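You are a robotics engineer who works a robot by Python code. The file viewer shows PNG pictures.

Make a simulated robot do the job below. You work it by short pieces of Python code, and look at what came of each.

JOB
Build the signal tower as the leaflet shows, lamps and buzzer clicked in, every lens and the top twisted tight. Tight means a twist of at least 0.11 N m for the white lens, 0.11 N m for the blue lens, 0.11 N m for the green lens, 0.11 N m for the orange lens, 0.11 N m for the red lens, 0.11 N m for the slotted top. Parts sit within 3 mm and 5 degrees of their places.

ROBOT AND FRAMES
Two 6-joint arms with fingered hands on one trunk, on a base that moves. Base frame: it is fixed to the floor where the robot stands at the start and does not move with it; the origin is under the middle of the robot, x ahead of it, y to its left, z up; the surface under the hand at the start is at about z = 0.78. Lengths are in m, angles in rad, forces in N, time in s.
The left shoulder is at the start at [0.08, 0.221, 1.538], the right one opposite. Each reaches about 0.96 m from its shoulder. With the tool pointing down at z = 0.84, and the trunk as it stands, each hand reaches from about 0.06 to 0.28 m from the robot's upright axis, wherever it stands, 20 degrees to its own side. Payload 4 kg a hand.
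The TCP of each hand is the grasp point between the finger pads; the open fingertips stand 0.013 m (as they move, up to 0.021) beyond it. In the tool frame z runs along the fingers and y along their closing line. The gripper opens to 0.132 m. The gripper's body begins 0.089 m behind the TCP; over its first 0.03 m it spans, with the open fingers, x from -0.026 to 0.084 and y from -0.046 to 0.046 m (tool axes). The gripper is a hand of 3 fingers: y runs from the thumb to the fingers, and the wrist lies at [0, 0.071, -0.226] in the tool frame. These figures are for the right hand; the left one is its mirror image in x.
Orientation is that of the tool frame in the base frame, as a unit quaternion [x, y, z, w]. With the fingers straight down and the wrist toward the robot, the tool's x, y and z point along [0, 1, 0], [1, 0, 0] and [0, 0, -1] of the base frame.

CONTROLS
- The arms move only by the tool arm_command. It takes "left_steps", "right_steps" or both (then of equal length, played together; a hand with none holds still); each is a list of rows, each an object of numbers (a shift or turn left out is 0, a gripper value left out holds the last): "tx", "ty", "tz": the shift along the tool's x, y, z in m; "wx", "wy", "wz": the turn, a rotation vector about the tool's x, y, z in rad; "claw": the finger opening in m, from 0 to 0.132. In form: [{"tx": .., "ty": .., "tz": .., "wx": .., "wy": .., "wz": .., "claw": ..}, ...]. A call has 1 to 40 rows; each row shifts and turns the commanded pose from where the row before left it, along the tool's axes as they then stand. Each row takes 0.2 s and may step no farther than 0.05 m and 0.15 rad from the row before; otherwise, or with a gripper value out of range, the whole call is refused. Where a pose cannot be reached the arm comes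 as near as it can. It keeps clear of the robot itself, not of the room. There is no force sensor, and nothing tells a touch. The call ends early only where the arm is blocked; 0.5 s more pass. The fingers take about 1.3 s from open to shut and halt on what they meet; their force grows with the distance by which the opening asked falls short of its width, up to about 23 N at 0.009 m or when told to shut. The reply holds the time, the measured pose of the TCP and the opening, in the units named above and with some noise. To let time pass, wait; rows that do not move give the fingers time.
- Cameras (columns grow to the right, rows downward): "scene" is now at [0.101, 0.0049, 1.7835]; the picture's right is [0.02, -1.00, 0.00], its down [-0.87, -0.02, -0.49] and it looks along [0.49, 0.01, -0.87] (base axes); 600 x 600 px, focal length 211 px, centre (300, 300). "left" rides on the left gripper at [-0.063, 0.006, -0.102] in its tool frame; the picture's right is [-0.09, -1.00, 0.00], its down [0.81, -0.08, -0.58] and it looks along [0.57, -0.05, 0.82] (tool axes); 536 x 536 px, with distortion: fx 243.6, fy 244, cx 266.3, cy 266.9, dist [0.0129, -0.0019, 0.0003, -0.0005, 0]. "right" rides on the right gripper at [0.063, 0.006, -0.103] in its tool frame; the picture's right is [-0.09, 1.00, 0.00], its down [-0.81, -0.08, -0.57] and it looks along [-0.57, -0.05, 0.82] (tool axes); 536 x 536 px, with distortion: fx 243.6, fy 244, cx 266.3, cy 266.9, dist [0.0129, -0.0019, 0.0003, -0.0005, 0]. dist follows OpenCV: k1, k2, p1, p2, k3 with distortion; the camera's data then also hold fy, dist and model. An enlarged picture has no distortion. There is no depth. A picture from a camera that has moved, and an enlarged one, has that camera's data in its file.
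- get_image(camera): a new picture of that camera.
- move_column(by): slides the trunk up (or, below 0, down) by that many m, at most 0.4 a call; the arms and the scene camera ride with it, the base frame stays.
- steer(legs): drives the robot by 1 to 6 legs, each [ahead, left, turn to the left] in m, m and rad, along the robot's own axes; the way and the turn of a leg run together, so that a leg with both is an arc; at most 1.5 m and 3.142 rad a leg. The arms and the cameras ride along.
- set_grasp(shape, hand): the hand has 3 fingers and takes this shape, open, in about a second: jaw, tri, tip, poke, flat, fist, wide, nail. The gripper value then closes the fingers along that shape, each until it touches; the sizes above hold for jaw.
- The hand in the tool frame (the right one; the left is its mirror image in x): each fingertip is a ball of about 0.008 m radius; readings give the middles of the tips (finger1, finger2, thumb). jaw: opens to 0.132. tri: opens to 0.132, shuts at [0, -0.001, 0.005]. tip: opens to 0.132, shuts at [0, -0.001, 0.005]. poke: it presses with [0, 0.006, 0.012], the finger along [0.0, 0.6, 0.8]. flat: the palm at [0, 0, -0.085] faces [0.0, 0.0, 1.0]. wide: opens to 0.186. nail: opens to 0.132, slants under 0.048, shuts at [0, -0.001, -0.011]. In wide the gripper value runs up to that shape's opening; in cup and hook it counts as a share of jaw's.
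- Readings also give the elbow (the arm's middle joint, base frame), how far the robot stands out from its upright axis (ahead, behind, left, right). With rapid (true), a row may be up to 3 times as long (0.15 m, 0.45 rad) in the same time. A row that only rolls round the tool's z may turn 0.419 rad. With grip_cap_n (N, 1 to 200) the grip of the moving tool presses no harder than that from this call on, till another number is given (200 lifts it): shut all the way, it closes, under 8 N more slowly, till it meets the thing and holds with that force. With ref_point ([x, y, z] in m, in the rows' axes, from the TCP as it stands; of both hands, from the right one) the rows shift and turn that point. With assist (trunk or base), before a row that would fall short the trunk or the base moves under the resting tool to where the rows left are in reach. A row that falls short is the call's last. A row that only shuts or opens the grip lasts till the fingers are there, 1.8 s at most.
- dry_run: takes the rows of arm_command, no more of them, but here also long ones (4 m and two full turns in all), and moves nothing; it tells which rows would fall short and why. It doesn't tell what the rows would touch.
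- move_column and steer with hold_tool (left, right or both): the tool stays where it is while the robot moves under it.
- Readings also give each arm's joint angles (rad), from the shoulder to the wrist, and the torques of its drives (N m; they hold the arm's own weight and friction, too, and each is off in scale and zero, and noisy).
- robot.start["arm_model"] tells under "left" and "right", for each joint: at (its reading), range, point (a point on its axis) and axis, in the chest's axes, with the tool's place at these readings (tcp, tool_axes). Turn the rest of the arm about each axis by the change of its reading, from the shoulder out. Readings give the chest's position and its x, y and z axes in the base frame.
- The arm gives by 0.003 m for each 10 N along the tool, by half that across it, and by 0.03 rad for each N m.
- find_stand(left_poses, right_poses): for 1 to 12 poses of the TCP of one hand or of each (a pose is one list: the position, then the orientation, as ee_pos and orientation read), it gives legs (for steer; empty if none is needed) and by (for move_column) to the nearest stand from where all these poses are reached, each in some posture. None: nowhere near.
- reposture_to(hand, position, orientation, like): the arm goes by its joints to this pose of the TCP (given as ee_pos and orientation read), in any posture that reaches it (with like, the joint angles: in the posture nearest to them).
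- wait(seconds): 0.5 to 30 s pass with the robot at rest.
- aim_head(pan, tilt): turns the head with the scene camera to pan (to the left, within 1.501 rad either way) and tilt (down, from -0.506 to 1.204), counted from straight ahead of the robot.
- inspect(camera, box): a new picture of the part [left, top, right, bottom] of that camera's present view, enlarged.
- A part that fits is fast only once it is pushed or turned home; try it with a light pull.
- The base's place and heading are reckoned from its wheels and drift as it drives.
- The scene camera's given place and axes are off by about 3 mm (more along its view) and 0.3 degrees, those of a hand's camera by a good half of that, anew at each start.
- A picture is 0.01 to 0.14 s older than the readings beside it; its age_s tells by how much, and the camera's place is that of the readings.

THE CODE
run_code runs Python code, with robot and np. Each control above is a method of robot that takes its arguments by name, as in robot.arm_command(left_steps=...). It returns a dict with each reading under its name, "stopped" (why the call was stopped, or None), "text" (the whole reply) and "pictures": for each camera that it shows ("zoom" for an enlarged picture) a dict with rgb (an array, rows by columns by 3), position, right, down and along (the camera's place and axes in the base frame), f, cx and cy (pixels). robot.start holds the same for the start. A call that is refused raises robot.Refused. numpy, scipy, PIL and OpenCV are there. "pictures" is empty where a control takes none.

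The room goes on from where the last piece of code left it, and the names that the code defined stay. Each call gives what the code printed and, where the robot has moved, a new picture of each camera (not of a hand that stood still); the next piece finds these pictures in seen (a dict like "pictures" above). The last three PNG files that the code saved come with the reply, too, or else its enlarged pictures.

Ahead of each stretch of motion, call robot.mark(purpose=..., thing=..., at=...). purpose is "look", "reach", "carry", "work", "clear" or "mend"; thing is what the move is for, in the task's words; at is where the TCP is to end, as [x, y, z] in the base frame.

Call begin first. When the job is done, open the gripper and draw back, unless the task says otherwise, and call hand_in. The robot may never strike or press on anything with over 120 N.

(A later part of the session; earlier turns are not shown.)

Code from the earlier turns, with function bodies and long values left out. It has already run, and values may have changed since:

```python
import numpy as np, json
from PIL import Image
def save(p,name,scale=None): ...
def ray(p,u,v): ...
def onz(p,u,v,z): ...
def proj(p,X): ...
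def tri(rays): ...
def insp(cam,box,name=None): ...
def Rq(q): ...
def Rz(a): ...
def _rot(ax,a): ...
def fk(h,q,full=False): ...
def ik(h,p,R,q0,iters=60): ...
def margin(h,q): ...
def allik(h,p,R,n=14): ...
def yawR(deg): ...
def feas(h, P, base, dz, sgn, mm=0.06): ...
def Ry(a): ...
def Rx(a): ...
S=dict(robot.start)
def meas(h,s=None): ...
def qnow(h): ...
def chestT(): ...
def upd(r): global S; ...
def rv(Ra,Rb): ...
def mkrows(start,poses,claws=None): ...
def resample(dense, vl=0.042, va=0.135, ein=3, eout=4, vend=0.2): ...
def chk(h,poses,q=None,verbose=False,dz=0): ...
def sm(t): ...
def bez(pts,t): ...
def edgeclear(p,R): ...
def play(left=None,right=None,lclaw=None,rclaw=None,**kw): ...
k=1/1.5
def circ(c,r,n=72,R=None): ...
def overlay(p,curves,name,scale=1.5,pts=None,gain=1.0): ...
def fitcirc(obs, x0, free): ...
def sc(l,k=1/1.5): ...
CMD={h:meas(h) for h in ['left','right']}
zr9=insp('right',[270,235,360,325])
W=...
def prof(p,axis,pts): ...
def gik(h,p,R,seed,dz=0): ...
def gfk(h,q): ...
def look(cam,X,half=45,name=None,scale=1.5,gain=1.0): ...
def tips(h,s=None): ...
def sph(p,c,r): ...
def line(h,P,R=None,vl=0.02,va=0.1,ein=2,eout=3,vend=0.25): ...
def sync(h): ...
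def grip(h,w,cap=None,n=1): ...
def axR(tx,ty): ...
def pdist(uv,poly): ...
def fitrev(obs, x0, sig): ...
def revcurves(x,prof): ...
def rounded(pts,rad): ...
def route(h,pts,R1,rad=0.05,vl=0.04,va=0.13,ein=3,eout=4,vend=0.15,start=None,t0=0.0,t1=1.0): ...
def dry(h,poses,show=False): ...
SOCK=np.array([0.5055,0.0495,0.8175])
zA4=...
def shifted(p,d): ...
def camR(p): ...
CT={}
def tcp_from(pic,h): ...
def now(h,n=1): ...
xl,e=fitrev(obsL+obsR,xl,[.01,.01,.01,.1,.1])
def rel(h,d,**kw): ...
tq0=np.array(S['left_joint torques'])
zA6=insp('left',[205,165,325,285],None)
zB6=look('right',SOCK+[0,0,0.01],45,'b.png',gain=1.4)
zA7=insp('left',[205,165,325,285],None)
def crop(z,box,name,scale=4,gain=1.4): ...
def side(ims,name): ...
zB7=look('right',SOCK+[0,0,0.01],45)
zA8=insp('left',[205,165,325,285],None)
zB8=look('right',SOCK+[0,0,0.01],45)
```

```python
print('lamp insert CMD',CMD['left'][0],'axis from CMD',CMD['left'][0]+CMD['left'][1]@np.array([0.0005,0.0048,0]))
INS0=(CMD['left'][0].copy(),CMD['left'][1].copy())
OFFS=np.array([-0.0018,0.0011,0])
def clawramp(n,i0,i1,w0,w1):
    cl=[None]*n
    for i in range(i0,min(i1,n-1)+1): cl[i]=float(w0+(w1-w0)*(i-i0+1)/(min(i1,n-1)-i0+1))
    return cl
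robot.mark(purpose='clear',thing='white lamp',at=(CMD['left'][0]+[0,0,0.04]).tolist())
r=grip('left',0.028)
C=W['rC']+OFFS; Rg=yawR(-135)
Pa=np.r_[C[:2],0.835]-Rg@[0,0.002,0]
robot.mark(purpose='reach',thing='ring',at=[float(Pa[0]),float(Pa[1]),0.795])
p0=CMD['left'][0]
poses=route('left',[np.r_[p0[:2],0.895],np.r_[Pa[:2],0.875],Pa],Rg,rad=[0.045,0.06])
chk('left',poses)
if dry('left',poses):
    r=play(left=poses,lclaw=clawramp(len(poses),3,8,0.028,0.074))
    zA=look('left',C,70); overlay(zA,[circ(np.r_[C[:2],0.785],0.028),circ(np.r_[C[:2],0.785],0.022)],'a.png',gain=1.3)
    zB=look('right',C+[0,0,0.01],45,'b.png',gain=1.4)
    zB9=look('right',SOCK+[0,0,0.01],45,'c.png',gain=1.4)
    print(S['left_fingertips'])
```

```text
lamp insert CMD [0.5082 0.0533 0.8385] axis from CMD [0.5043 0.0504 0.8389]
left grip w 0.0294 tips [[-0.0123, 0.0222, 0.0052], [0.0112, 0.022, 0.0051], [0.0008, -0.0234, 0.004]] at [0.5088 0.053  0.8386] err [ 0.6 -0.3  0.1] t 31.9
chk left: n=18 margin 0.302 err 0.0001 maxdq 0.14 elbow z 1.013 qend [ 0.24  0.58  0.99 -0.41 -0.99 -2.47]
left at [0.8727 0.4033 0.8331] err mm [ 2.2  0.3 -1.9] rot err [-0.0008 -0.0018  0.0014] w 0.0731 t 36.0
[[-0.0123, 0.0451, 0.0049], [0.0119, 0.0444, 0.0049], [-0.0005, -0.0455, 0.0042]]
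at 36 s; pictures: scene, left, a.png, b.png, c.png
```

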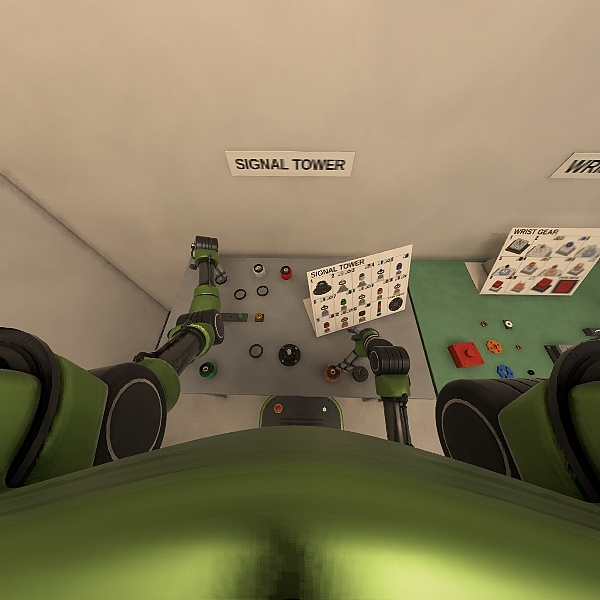

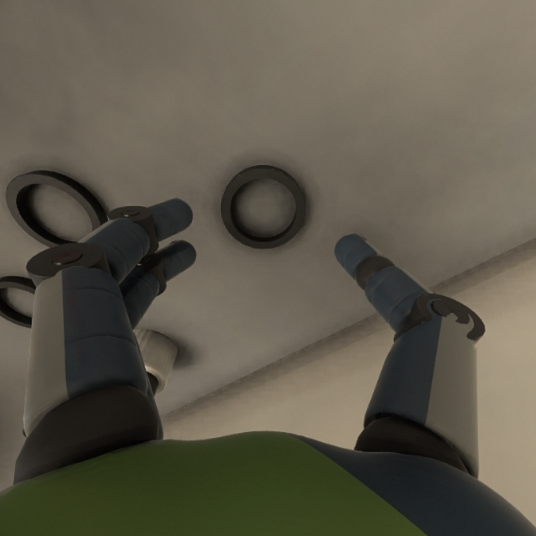

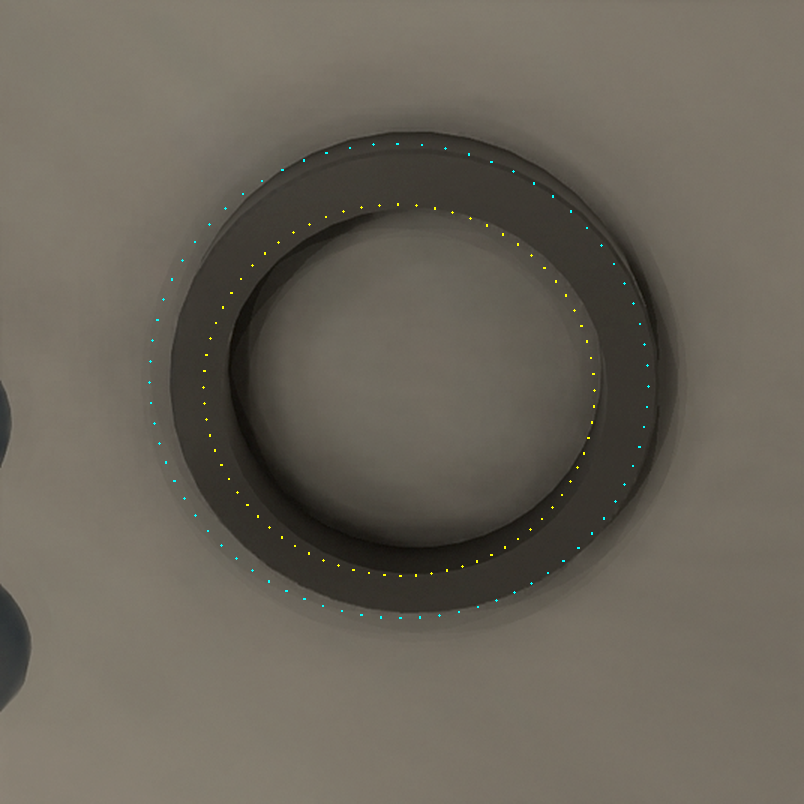

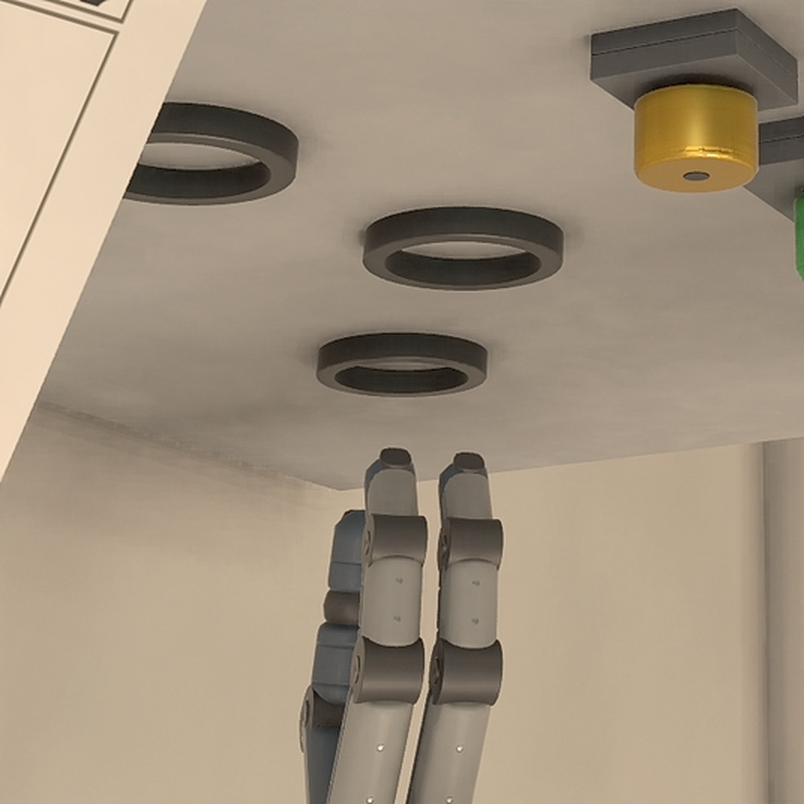

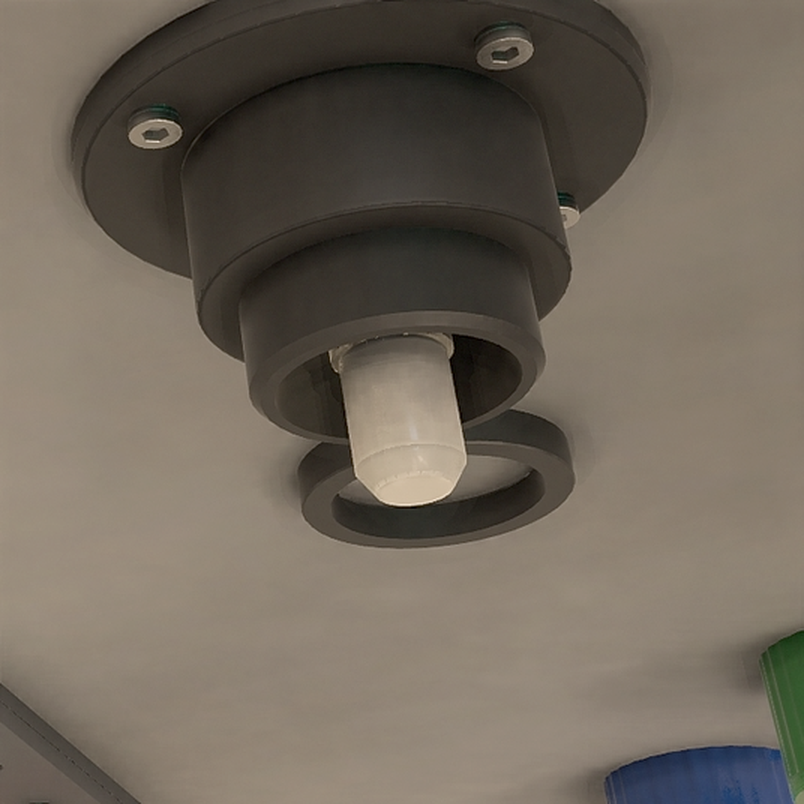

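```python
for zt_ in [0.788,0.785,0.782]:
    print(zt_,'in',fitcirc([(zA,sc([(229,370),(601,375),(415,205),(415,575)]))],np.r_[C[:2],zt_,0.022],[0,1,3]),'out',fitcirc([(zA,sc([(171,380),(657,375),(415,612),(415,149)]))],np.r_[C[:2],zt_,0.028],[0,1,3]))
# right camera: ring A, top face
for zt_ in [0.790,0.788]:
    print('A',zt_,fitcirc([(zr9,sc([(385,678),(598,652),(490,629),(490,708)]))],[0.519,0.185,zt_,0.022],[0,1,3]),fitcirc([(zr9,sc([(354,680),(628,652),(490,722),(490,615)]))],[0.519,0.185,zt_,0.028],[0,1,3]))
xa,_=fitcirc([(zr9,sc([(385,678),(598,652),(490,629),(490,708)]))],[0.519,0.185,0.788,0.022],[0,1,3])
print('A bottom',fitcirc([(zr9,sc([(352,648),(625,620),(590,590)]))],[xa[0],xa[1],0.78,0.028],[2,3]))
print('neck',prof(zr9,onz(zr9,444*k,529*k,0.819)[:2],sc([(301,565),(598,530),(293,480),(583,445),(248,480),(624,438)])))
print('nail heights',[ (prof(zB,tips('left')[i][:2],sc([uv]))) for i,uv in [(1,(395,448)),(0,(469,452)),(2,(352,510))]])
print('ring C in right cam',prof(zB,C[:2],sc([(317,376),(487,376),(317,352),(487,353)])))
print(tcp_from(zA,'left')[0],CMD['left'][0])
```

```text
0.788 in (array([0.8693, 0.4037, 0.788 , 0.0211]), np.float64(0.425)) out (array([0.8691, 0.4038, 0.788 , 0.0268]), np.float64(0.011))
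0.785 in (array([0.8702, 0.4029, 0.785 , 0.0215]), np.float64(0.433)) out (array([0.87  , 0.403 , 0.785 , 0.0273]), np.float64(0.011))
0.782 in (array([0.8712, 0.4021, 0.782 , 0.0219]), np.float64(0.442)) out (array([0.8709, 0.4022, 0.782 , 0.0278]), np.float64(0.011))
A 0.79 (array([0.5196, 0.1788, 0.79  , 0.0211]), np.float64(0.302)) (array([0.52  , 0.1794, 0.79  , 0.0278]), np.float64(0.357))
A 0.788 (array([0.5202, 0.1837, 0.788 , 0.0213]), np.float64(0.306)) (array([0.5206, 0.1843, 0.788 , 0.0281]), np.float64(0.361))
A bottom (array([0.5202, 0.1837, 0.7813, 0.0279]), np.float64(0.238))
neck [(0.0215, 0.8223), (0.0216, 0.8233), (0.0211, 0.808), (0.0221, 0.8094), (0.0279, 0.8075), (0.028, 0.8097)]
nail heights [[(0.0011, 0.816)], [(0.0001, 0.8162)], [(0.0038, 0.8176)]]
ring C in right cam [(0.0296, 0.7852), (0.0259, 0.7848), (0.0302, 0.7775), (0.0255, 0.7774)]
[0.8716 0.4027 0.8327] [0.8705 0.403  0.835 ]
at 36 s; pictures: none, as the robot has not moved
```

```python
CT['left']=(np.array([-0.063,0.006,-0.102]),CT['left'][1]); CT['right']=(np.array([0.063,0.006,-0.103]),CT['right'][1])
def intool(pic,X,h='left'):
    p,R=tcp_from(pic,h); return R.T@(np.array(X)-p)
v=intool(zA,[0.8707,0.4024,0.783]); print(v)
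print('lamp top in tool', intool(zA4,xl[:3]))
d=CMD['left'][1]@(np.array([v[0]-0.0007,v[1]-0.002,0])); d[2]=-0.037
r=rel('left',d*1000,vl=0.015)
print(S['left_joint torques'])
zA=look('left',C,80,'a.png',gain=1.3)
zB=look('right',C+[0,0,0.01],45); crop(zB,(170,170,370,370),'b.png',scale=4)
```

```text
[0.0001 0.0026 0.0495]
lamp top in tool [0.0008 0.005  0.0003]
left at [0.8711 0.4021 0.7974] err mm [ 1.4 -0.9 -0.6] rot err [-0.0008 -0.0018  0.0014] w 0.0731 t 37.4
[0.18, 16.09, 1.69, 8.07, -0.22, 0.68, 0.04]
at 37 s; pictures: scene, left, a.png, b.png
```

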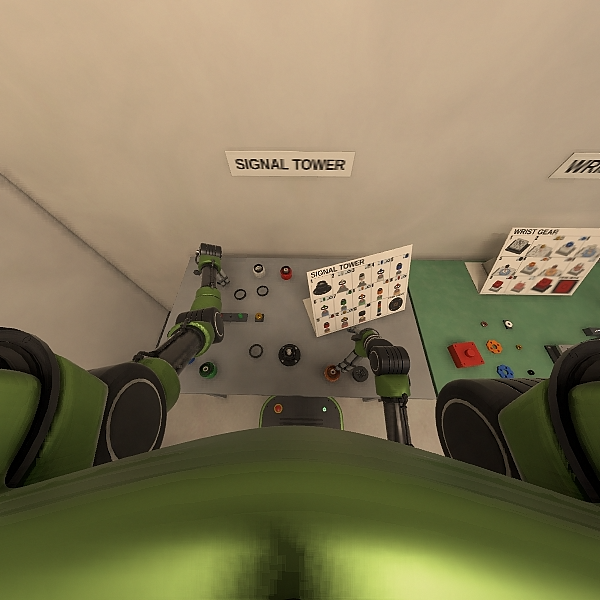

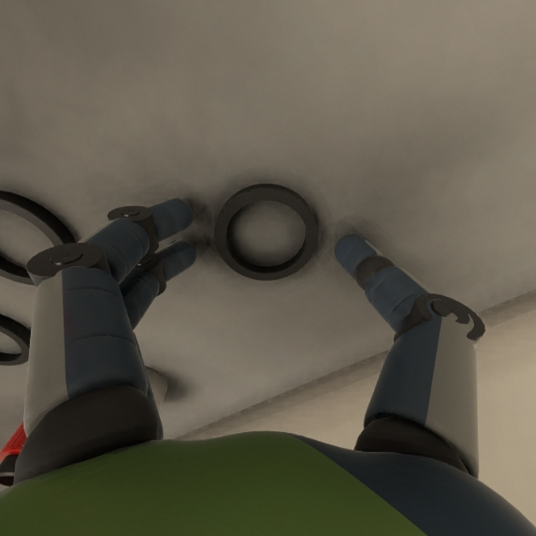

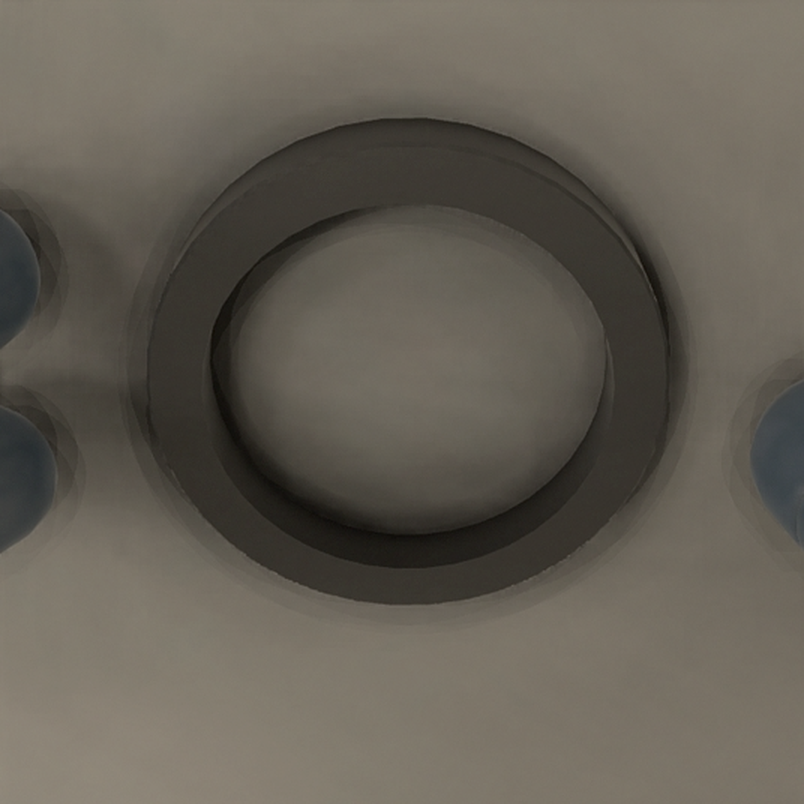

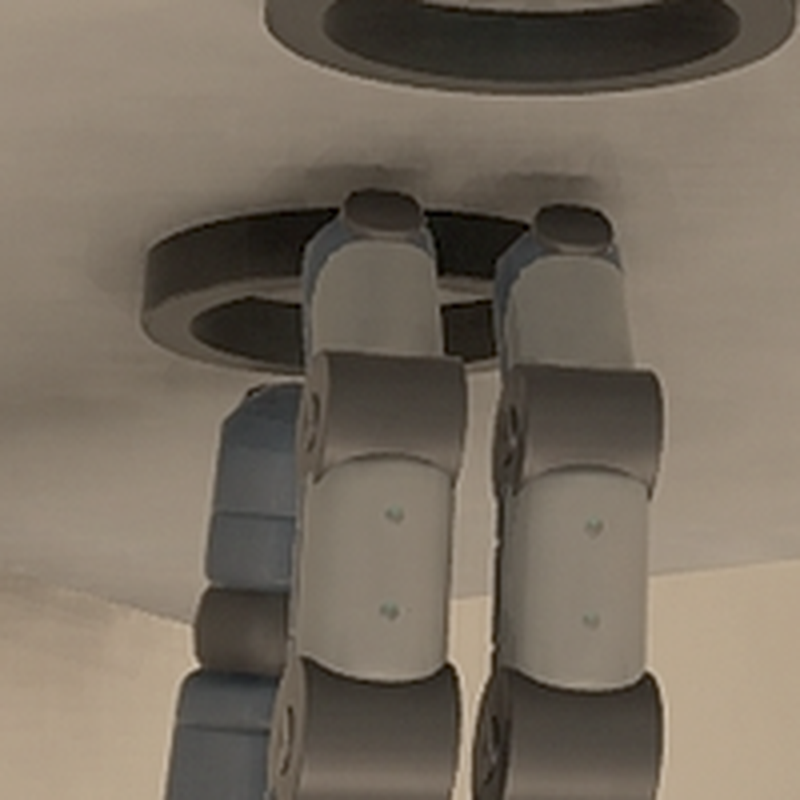

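```python
Rg2=yawR(-135)@Rx(-0.02)
poses=line('left',CMD['left'][0]+[0,0,-0.003],Rg2,vl=0.002)
r=play(left=poses,lclaw=[0.068]+[None]*(len(poses)-1))
print(S['left_joint torques'])
zB0=look('right',C+[0,0,0.01],45)
r=grip('left',0.0,cap=8)
print(S['left_joint torques'])
zA=look('left',C,80,'a.png',gain=1.3)
zB=look('right',C+[0,0,0.01],45); side([crop(zB0,(170,170,370,370),None),crop(zB,(170,170,370,370),None)],'b.png')
```

```text
left at [0.8699 0.4032 0.795 ] err mm [0.2 0.2 0. ] rot err [-0.0043 -0.0065  0.0014] w 0.0675 t 38.8
[-0.37, 14.86, 1.48, 8.08, -0.12, 0.64, 0.06]
left grip w 0.0483 tips [[-0.0119, 0.0299, 0.0047], [0.0122, 0.0309, 0.0052], [-0.0001, -0.035, 0.0045]] at [0.8702 0.4032 0.795 ] err [0.5 0.2 0. ] t 40.5
[1.01, 14.76, 1.92, 7.53, -0.06, 0.3, -0.1]
at 41 s; pictures: scene, left, a.png, b.png
```

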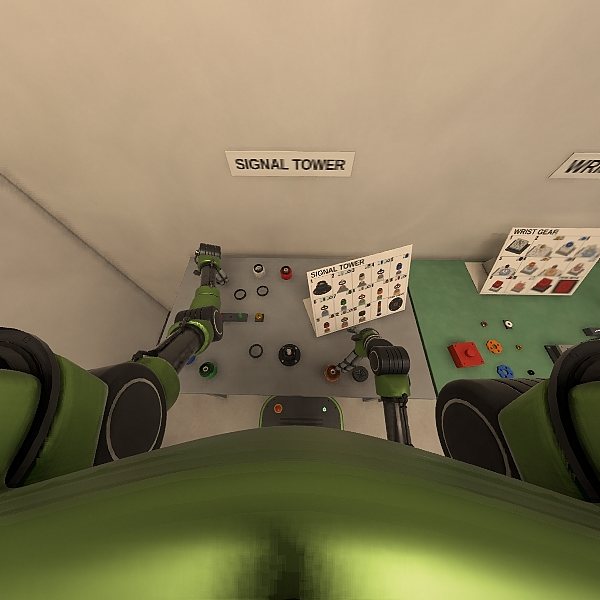

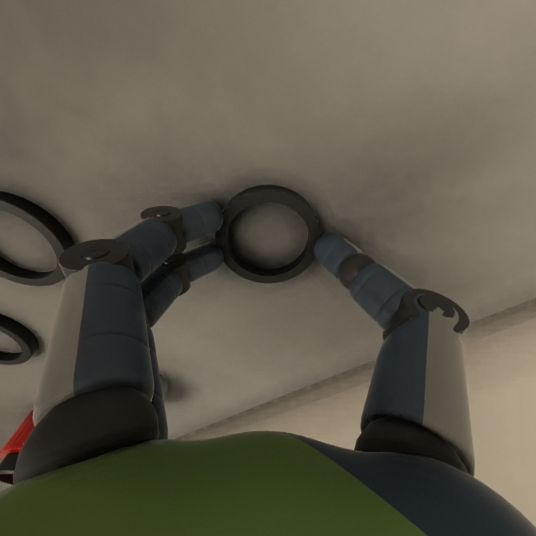

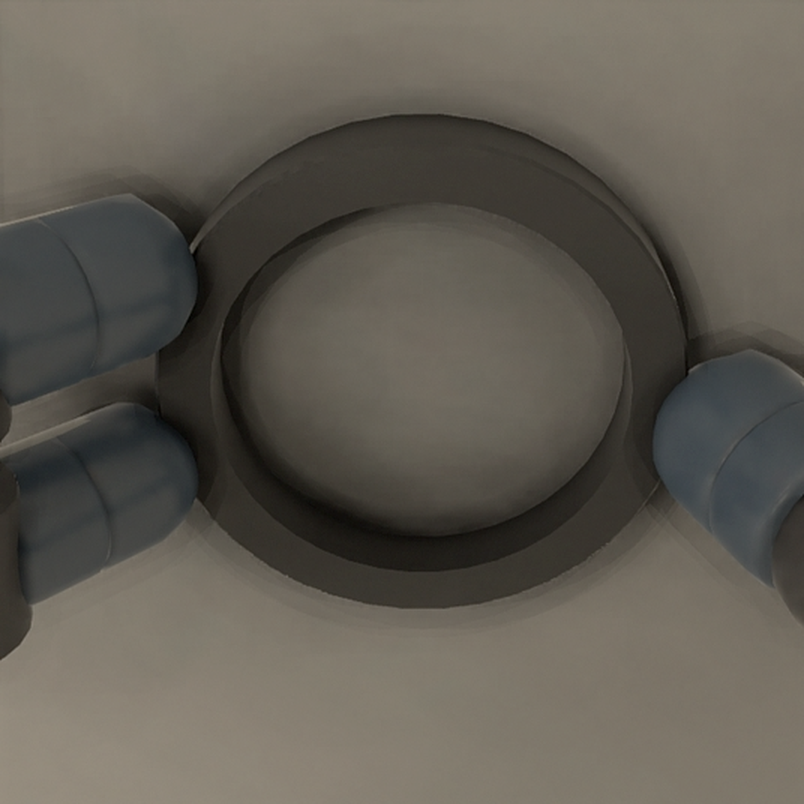

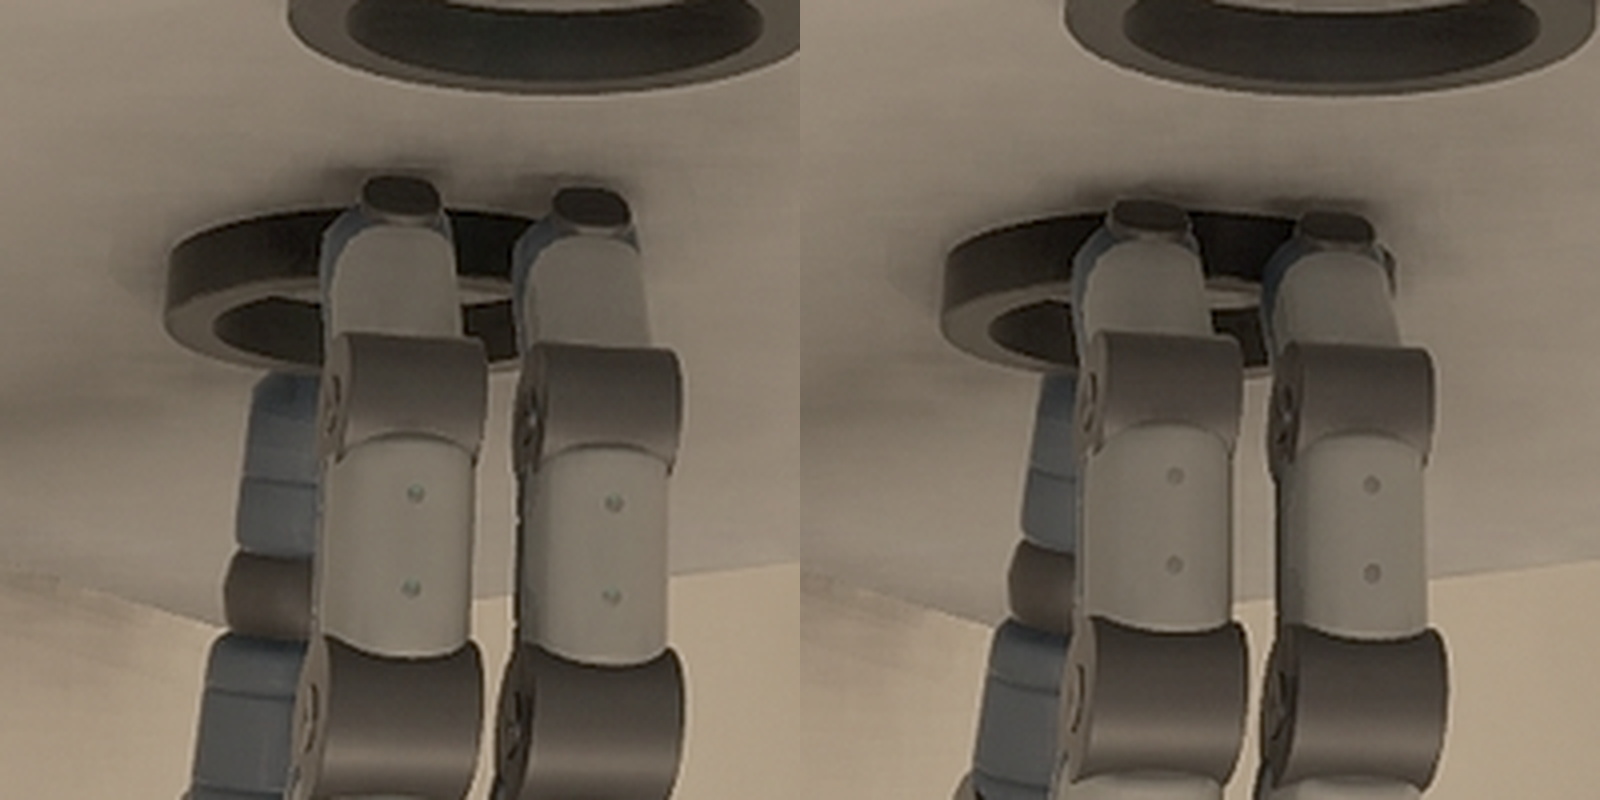

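```python
robot.mark(purpose='carry',thing='ring',at=[0.505,0.05,0.825])
zA_g=zA
r=rel('left',[0,0,25],vl=0.008,ein=3,eout=1,vend=0.8)
print(S['left_fingertips'])
BOXR=[187,150,347,310]
zA=insp('left',BOXR); overlay(zA,[],'a.png',gain=1.3); print(zA['cx'],zA['cy'],zA_g['cx'],zA_g['cy'])
zB=look('right',C+[0,0,0.03],45); crop(zB,(170,170,370,370),'b.png')
```

```text
left at [0.8717 0.4036 0.8189] err mm [ 2.   0.6 -1.1] rot err [-0.0043 -0.0065  0.0014] w 0.0208 t 42.1
[[-0.0118, 0.016, 0.0056], [0.0119, 0.0172, 0.0056], [0.0001, -0.0184, 0.005]]
265.5 391.1 275.4 351.0
at 43 s; pictures: scene, left, a.png, b.png
```

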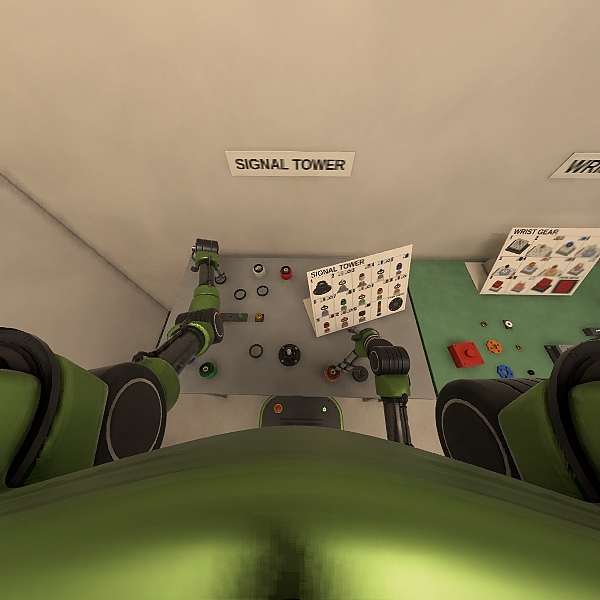

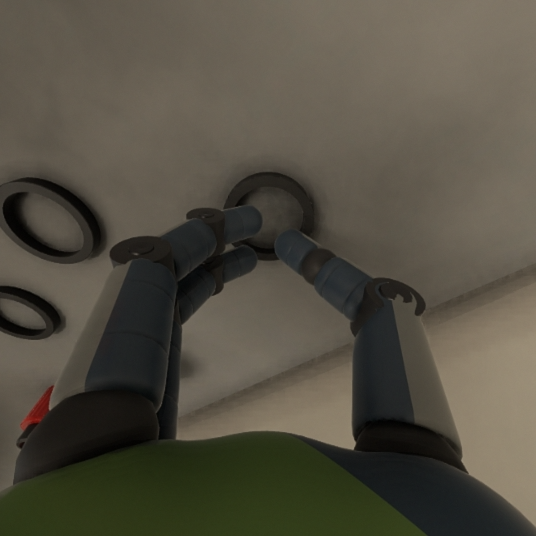

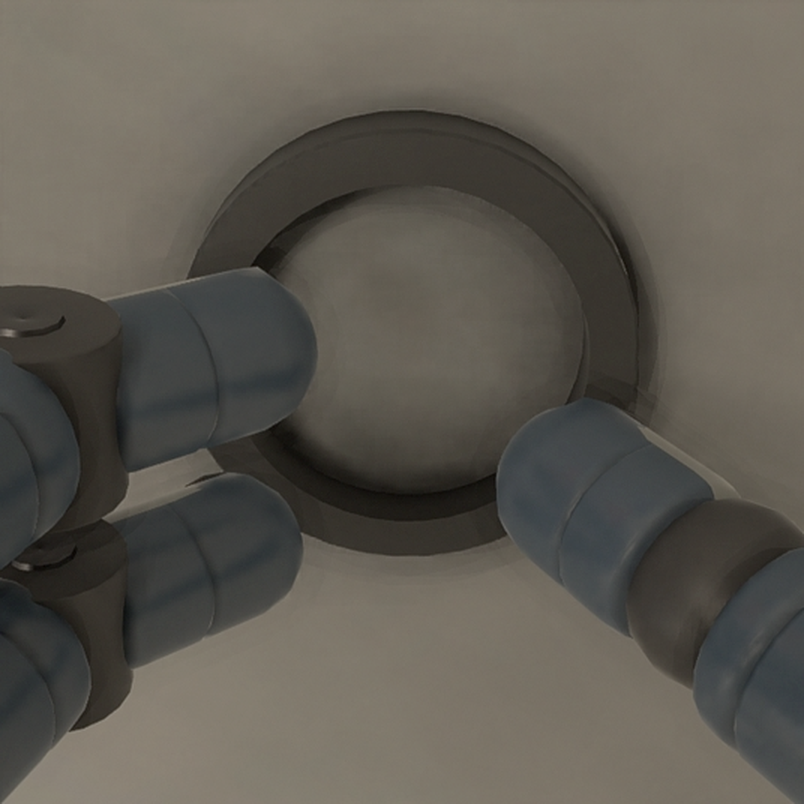

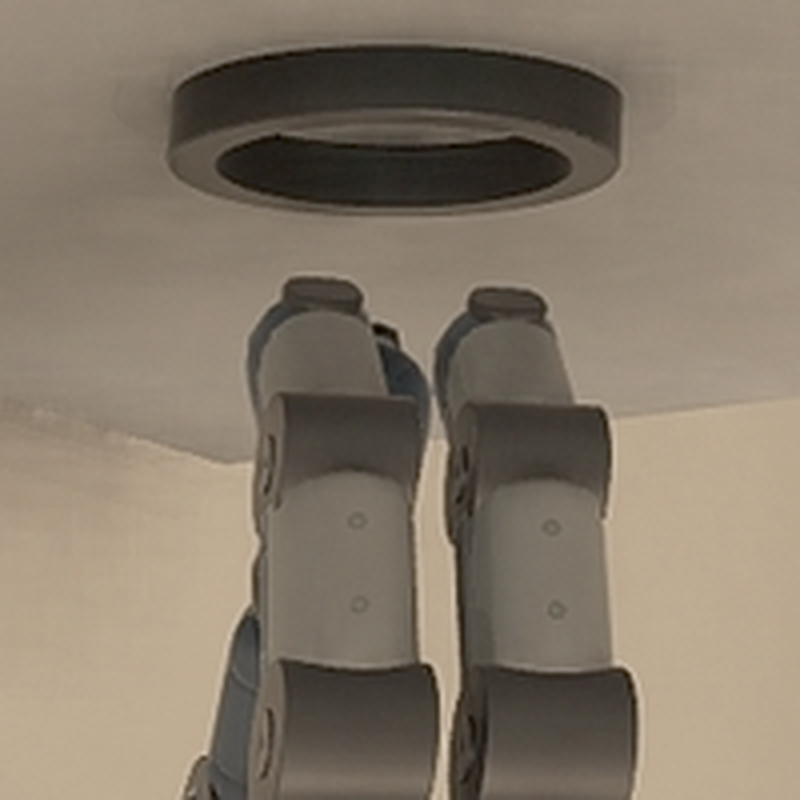

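```python
robot.mark(purpose='mend',thing='ring',at=(CMD['left'][0]+[0,0,-0.0275]).tolist())
p0,R0=CMD['left']
poses=[(p0,R0)]*2+line('left',p0+[0,0,-0.0275],vl=0.008,ein=3,eout=3,vend=0.12)
r=play(left=poses,lclaw=[0.045,0.063])
print(S['left_joint torques'],S['left_fingertips'],now('left')[0])
zA=insp('left',BOXR); overlay(zA,[],'a.png',gain=1.3)
zB=look('right',C+[0,0,0.01],45); side([crop(zB0,(170,170,370,370),None),crop(zB,(170,170,370,370),None)],'b.png')
```

```text
left at [0.8707 0.4024 0.7937] err mm [ 1.  -0.6  1.2] rot err [ 0.0049 -0.0103  0.0014] w 0.0619 t 46.2
[0.76, 13.32, 1.48, 5.48, -0.29, 0.15, -0.08] [[-0.0115, 0.0388, 0.0047], [0.0119, 0.0398, 0.0048], [-0.0001, -0.0396, 0.0045]] [0.8714 0.4032 0.796 ]
at 46 s; pictures: scene, left, a.png, b.png
```

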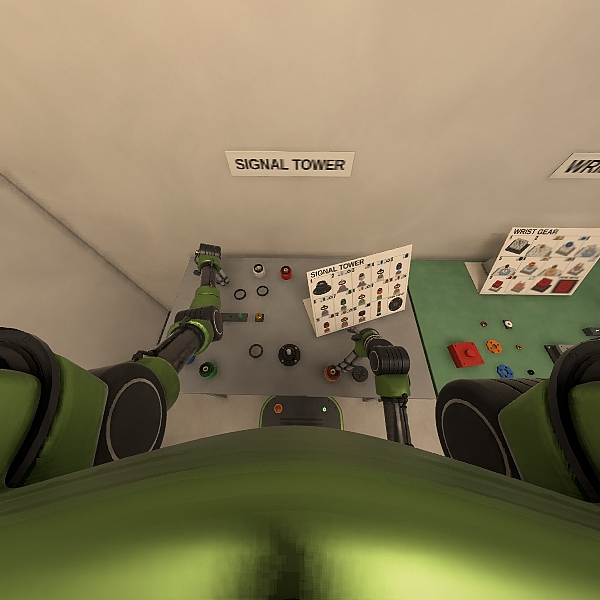

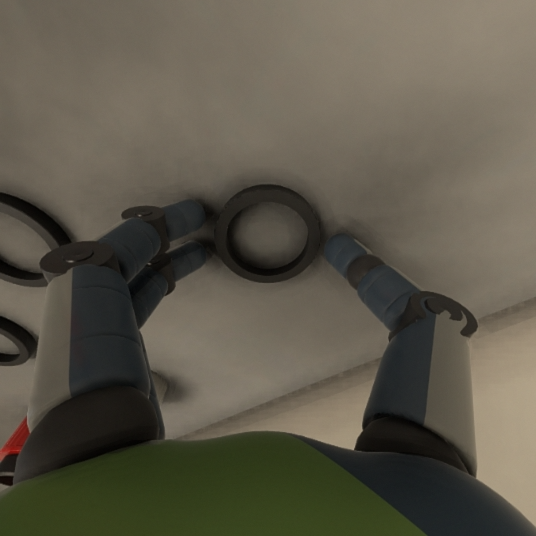

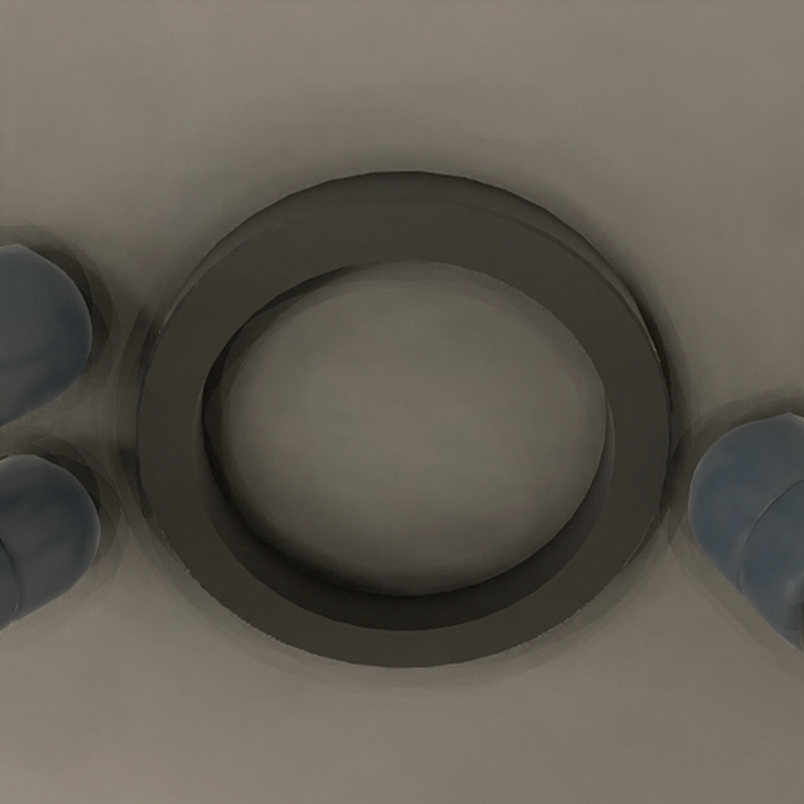

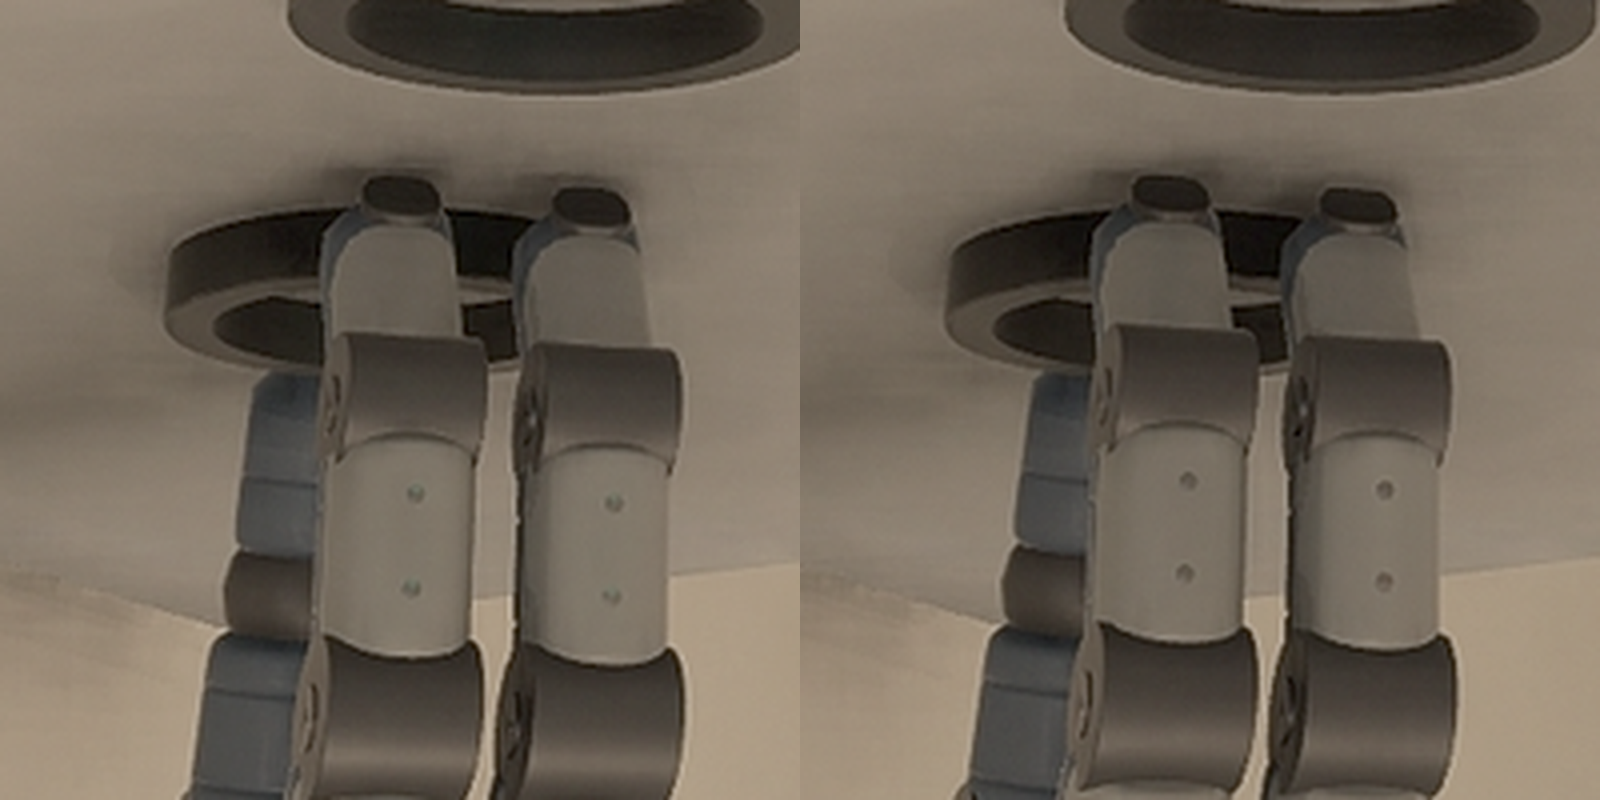

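```python
r=grip('left',0.0,cap=4)
print(S['left_joint torques'])
zA=insp('left',BOXR); overlay(zA,[],'a.png',gain=1.3)
zB1=look('right',C+[0,0,0.01],45); side([crop(zB,(170,170,370,370),None),crop(zB1,(170,170,370,370),None)],'b.png')
```

```text
left grip w 0.05 tips [[-0.0119, 0.0291, 0.0052], [0.0119, 0.029, 0.005], [-0.0001, -0.038, 0.004]] at [0.8728 0.4027 0.7938] err [ 3.1 -0.3  1.3] t 47.6
[0.43, 12.37, 1.86, 6.18, 0.08, -0.08, -0.02]
at 48 s; pictures: scene, left, a.png, b.png
```

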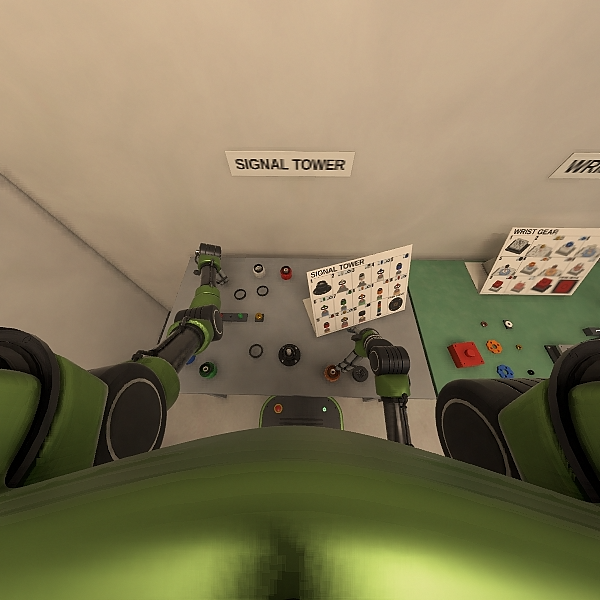

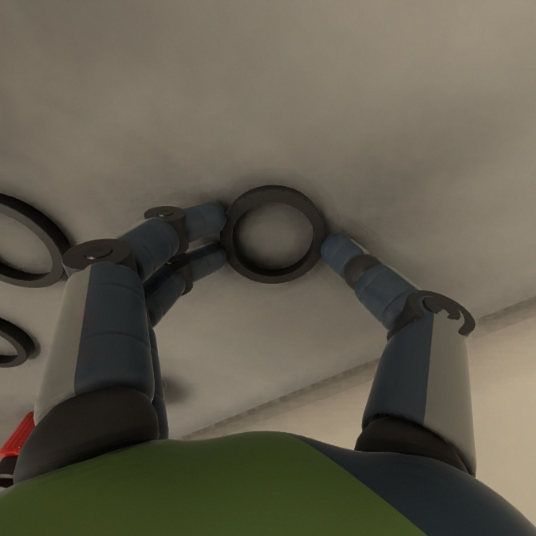

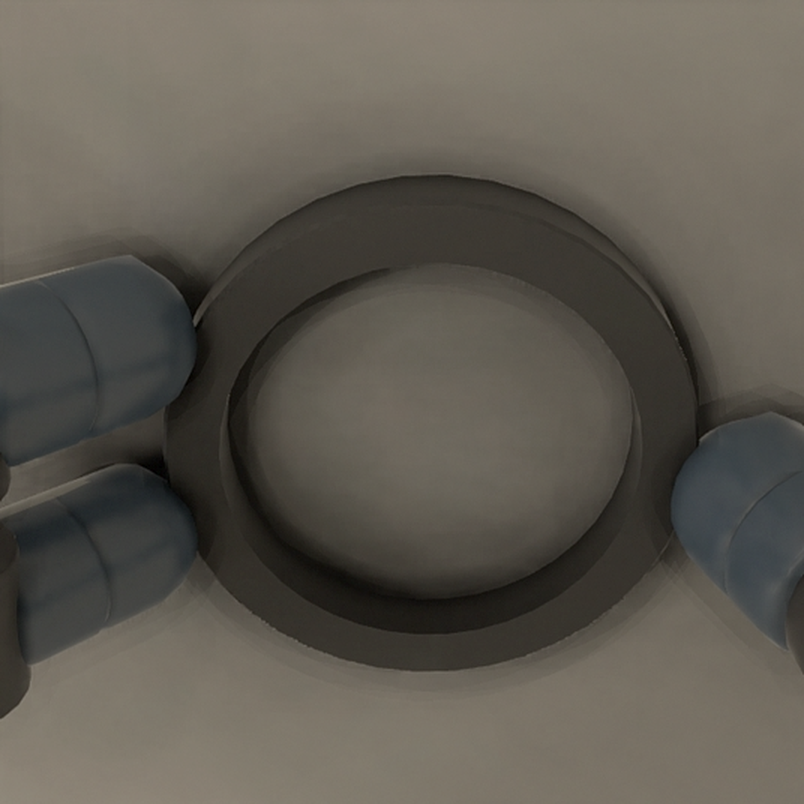

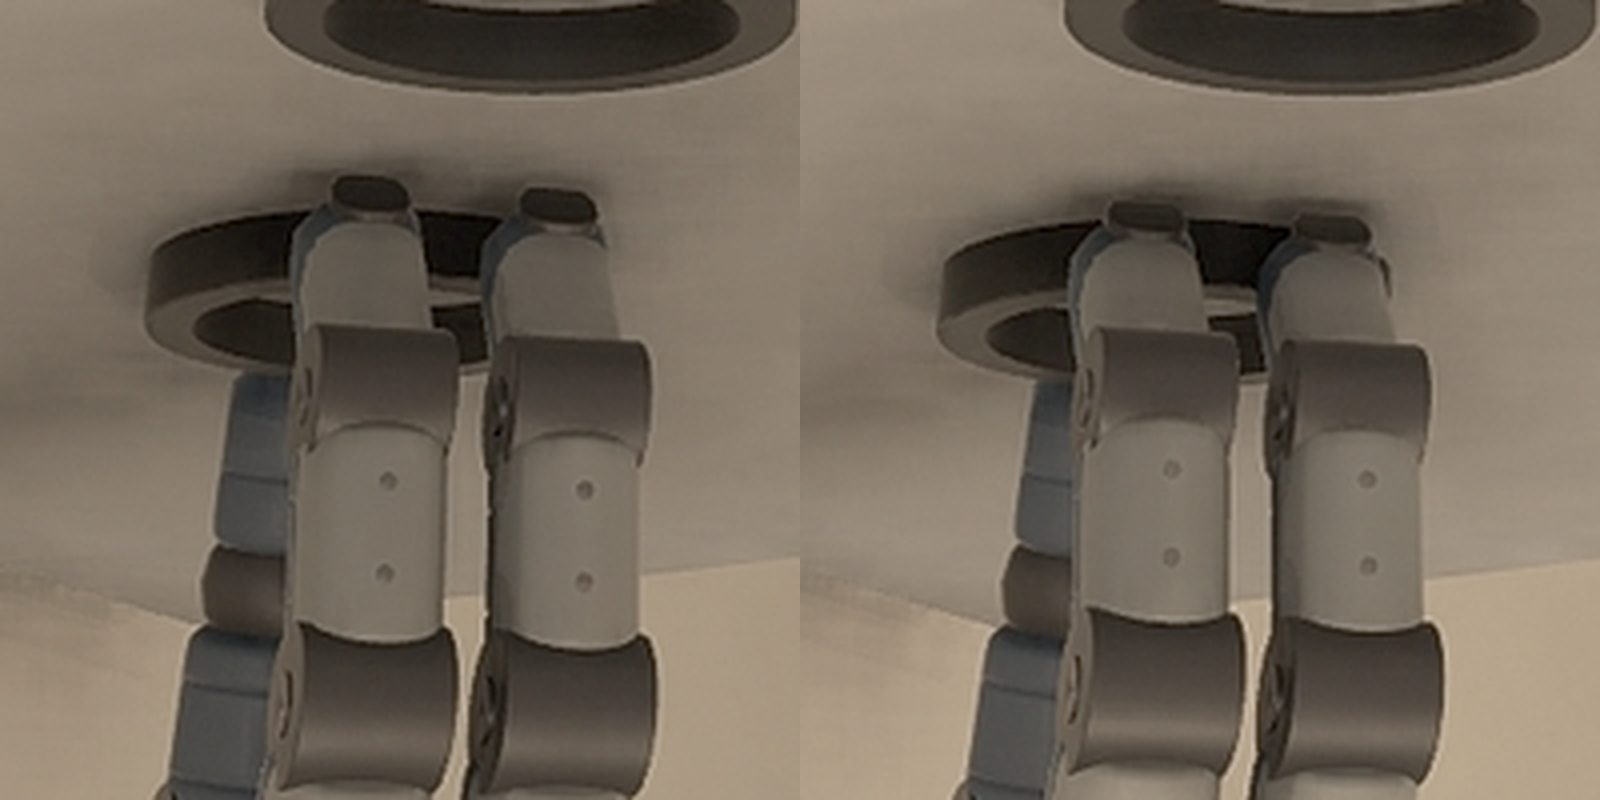

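```python
robot.mark(purpose='carry',thing='ring',at=[0.505,0.05,0.825])
r=rel('left',[0,0,15],vl=0.006,ein=3,eout=1,vend=0.8)
print(S['left_fingertips'],S['left_joint torques'])
zA=insp('left',BOXR); overlay(zA,[],'a.png',gain=1.3)
zB2=look('right',C+[0,0,0.01],45); side([crop(zB1,(170,170,370,370),None),crop(zB2,(170,170,370,370),None)],'b.png')
```

```text
left at [0.8693 0.4042 0.8064] err mm [-0.4  1.2 -1.1] rot err [0.0006 0.0001 0.0014] w 0.0488 t 49.0
[[-0.0119, 0.0291, 0.0052], [0.0119, 0.029, 0.005], [-0.0001, -0.0362, 0.0034]] [1.02, 15.6, 1.62, 9.01, -0.18, 0.53, -0.14]
at 49 s; pictures: scene, left, a.png, b.png
```

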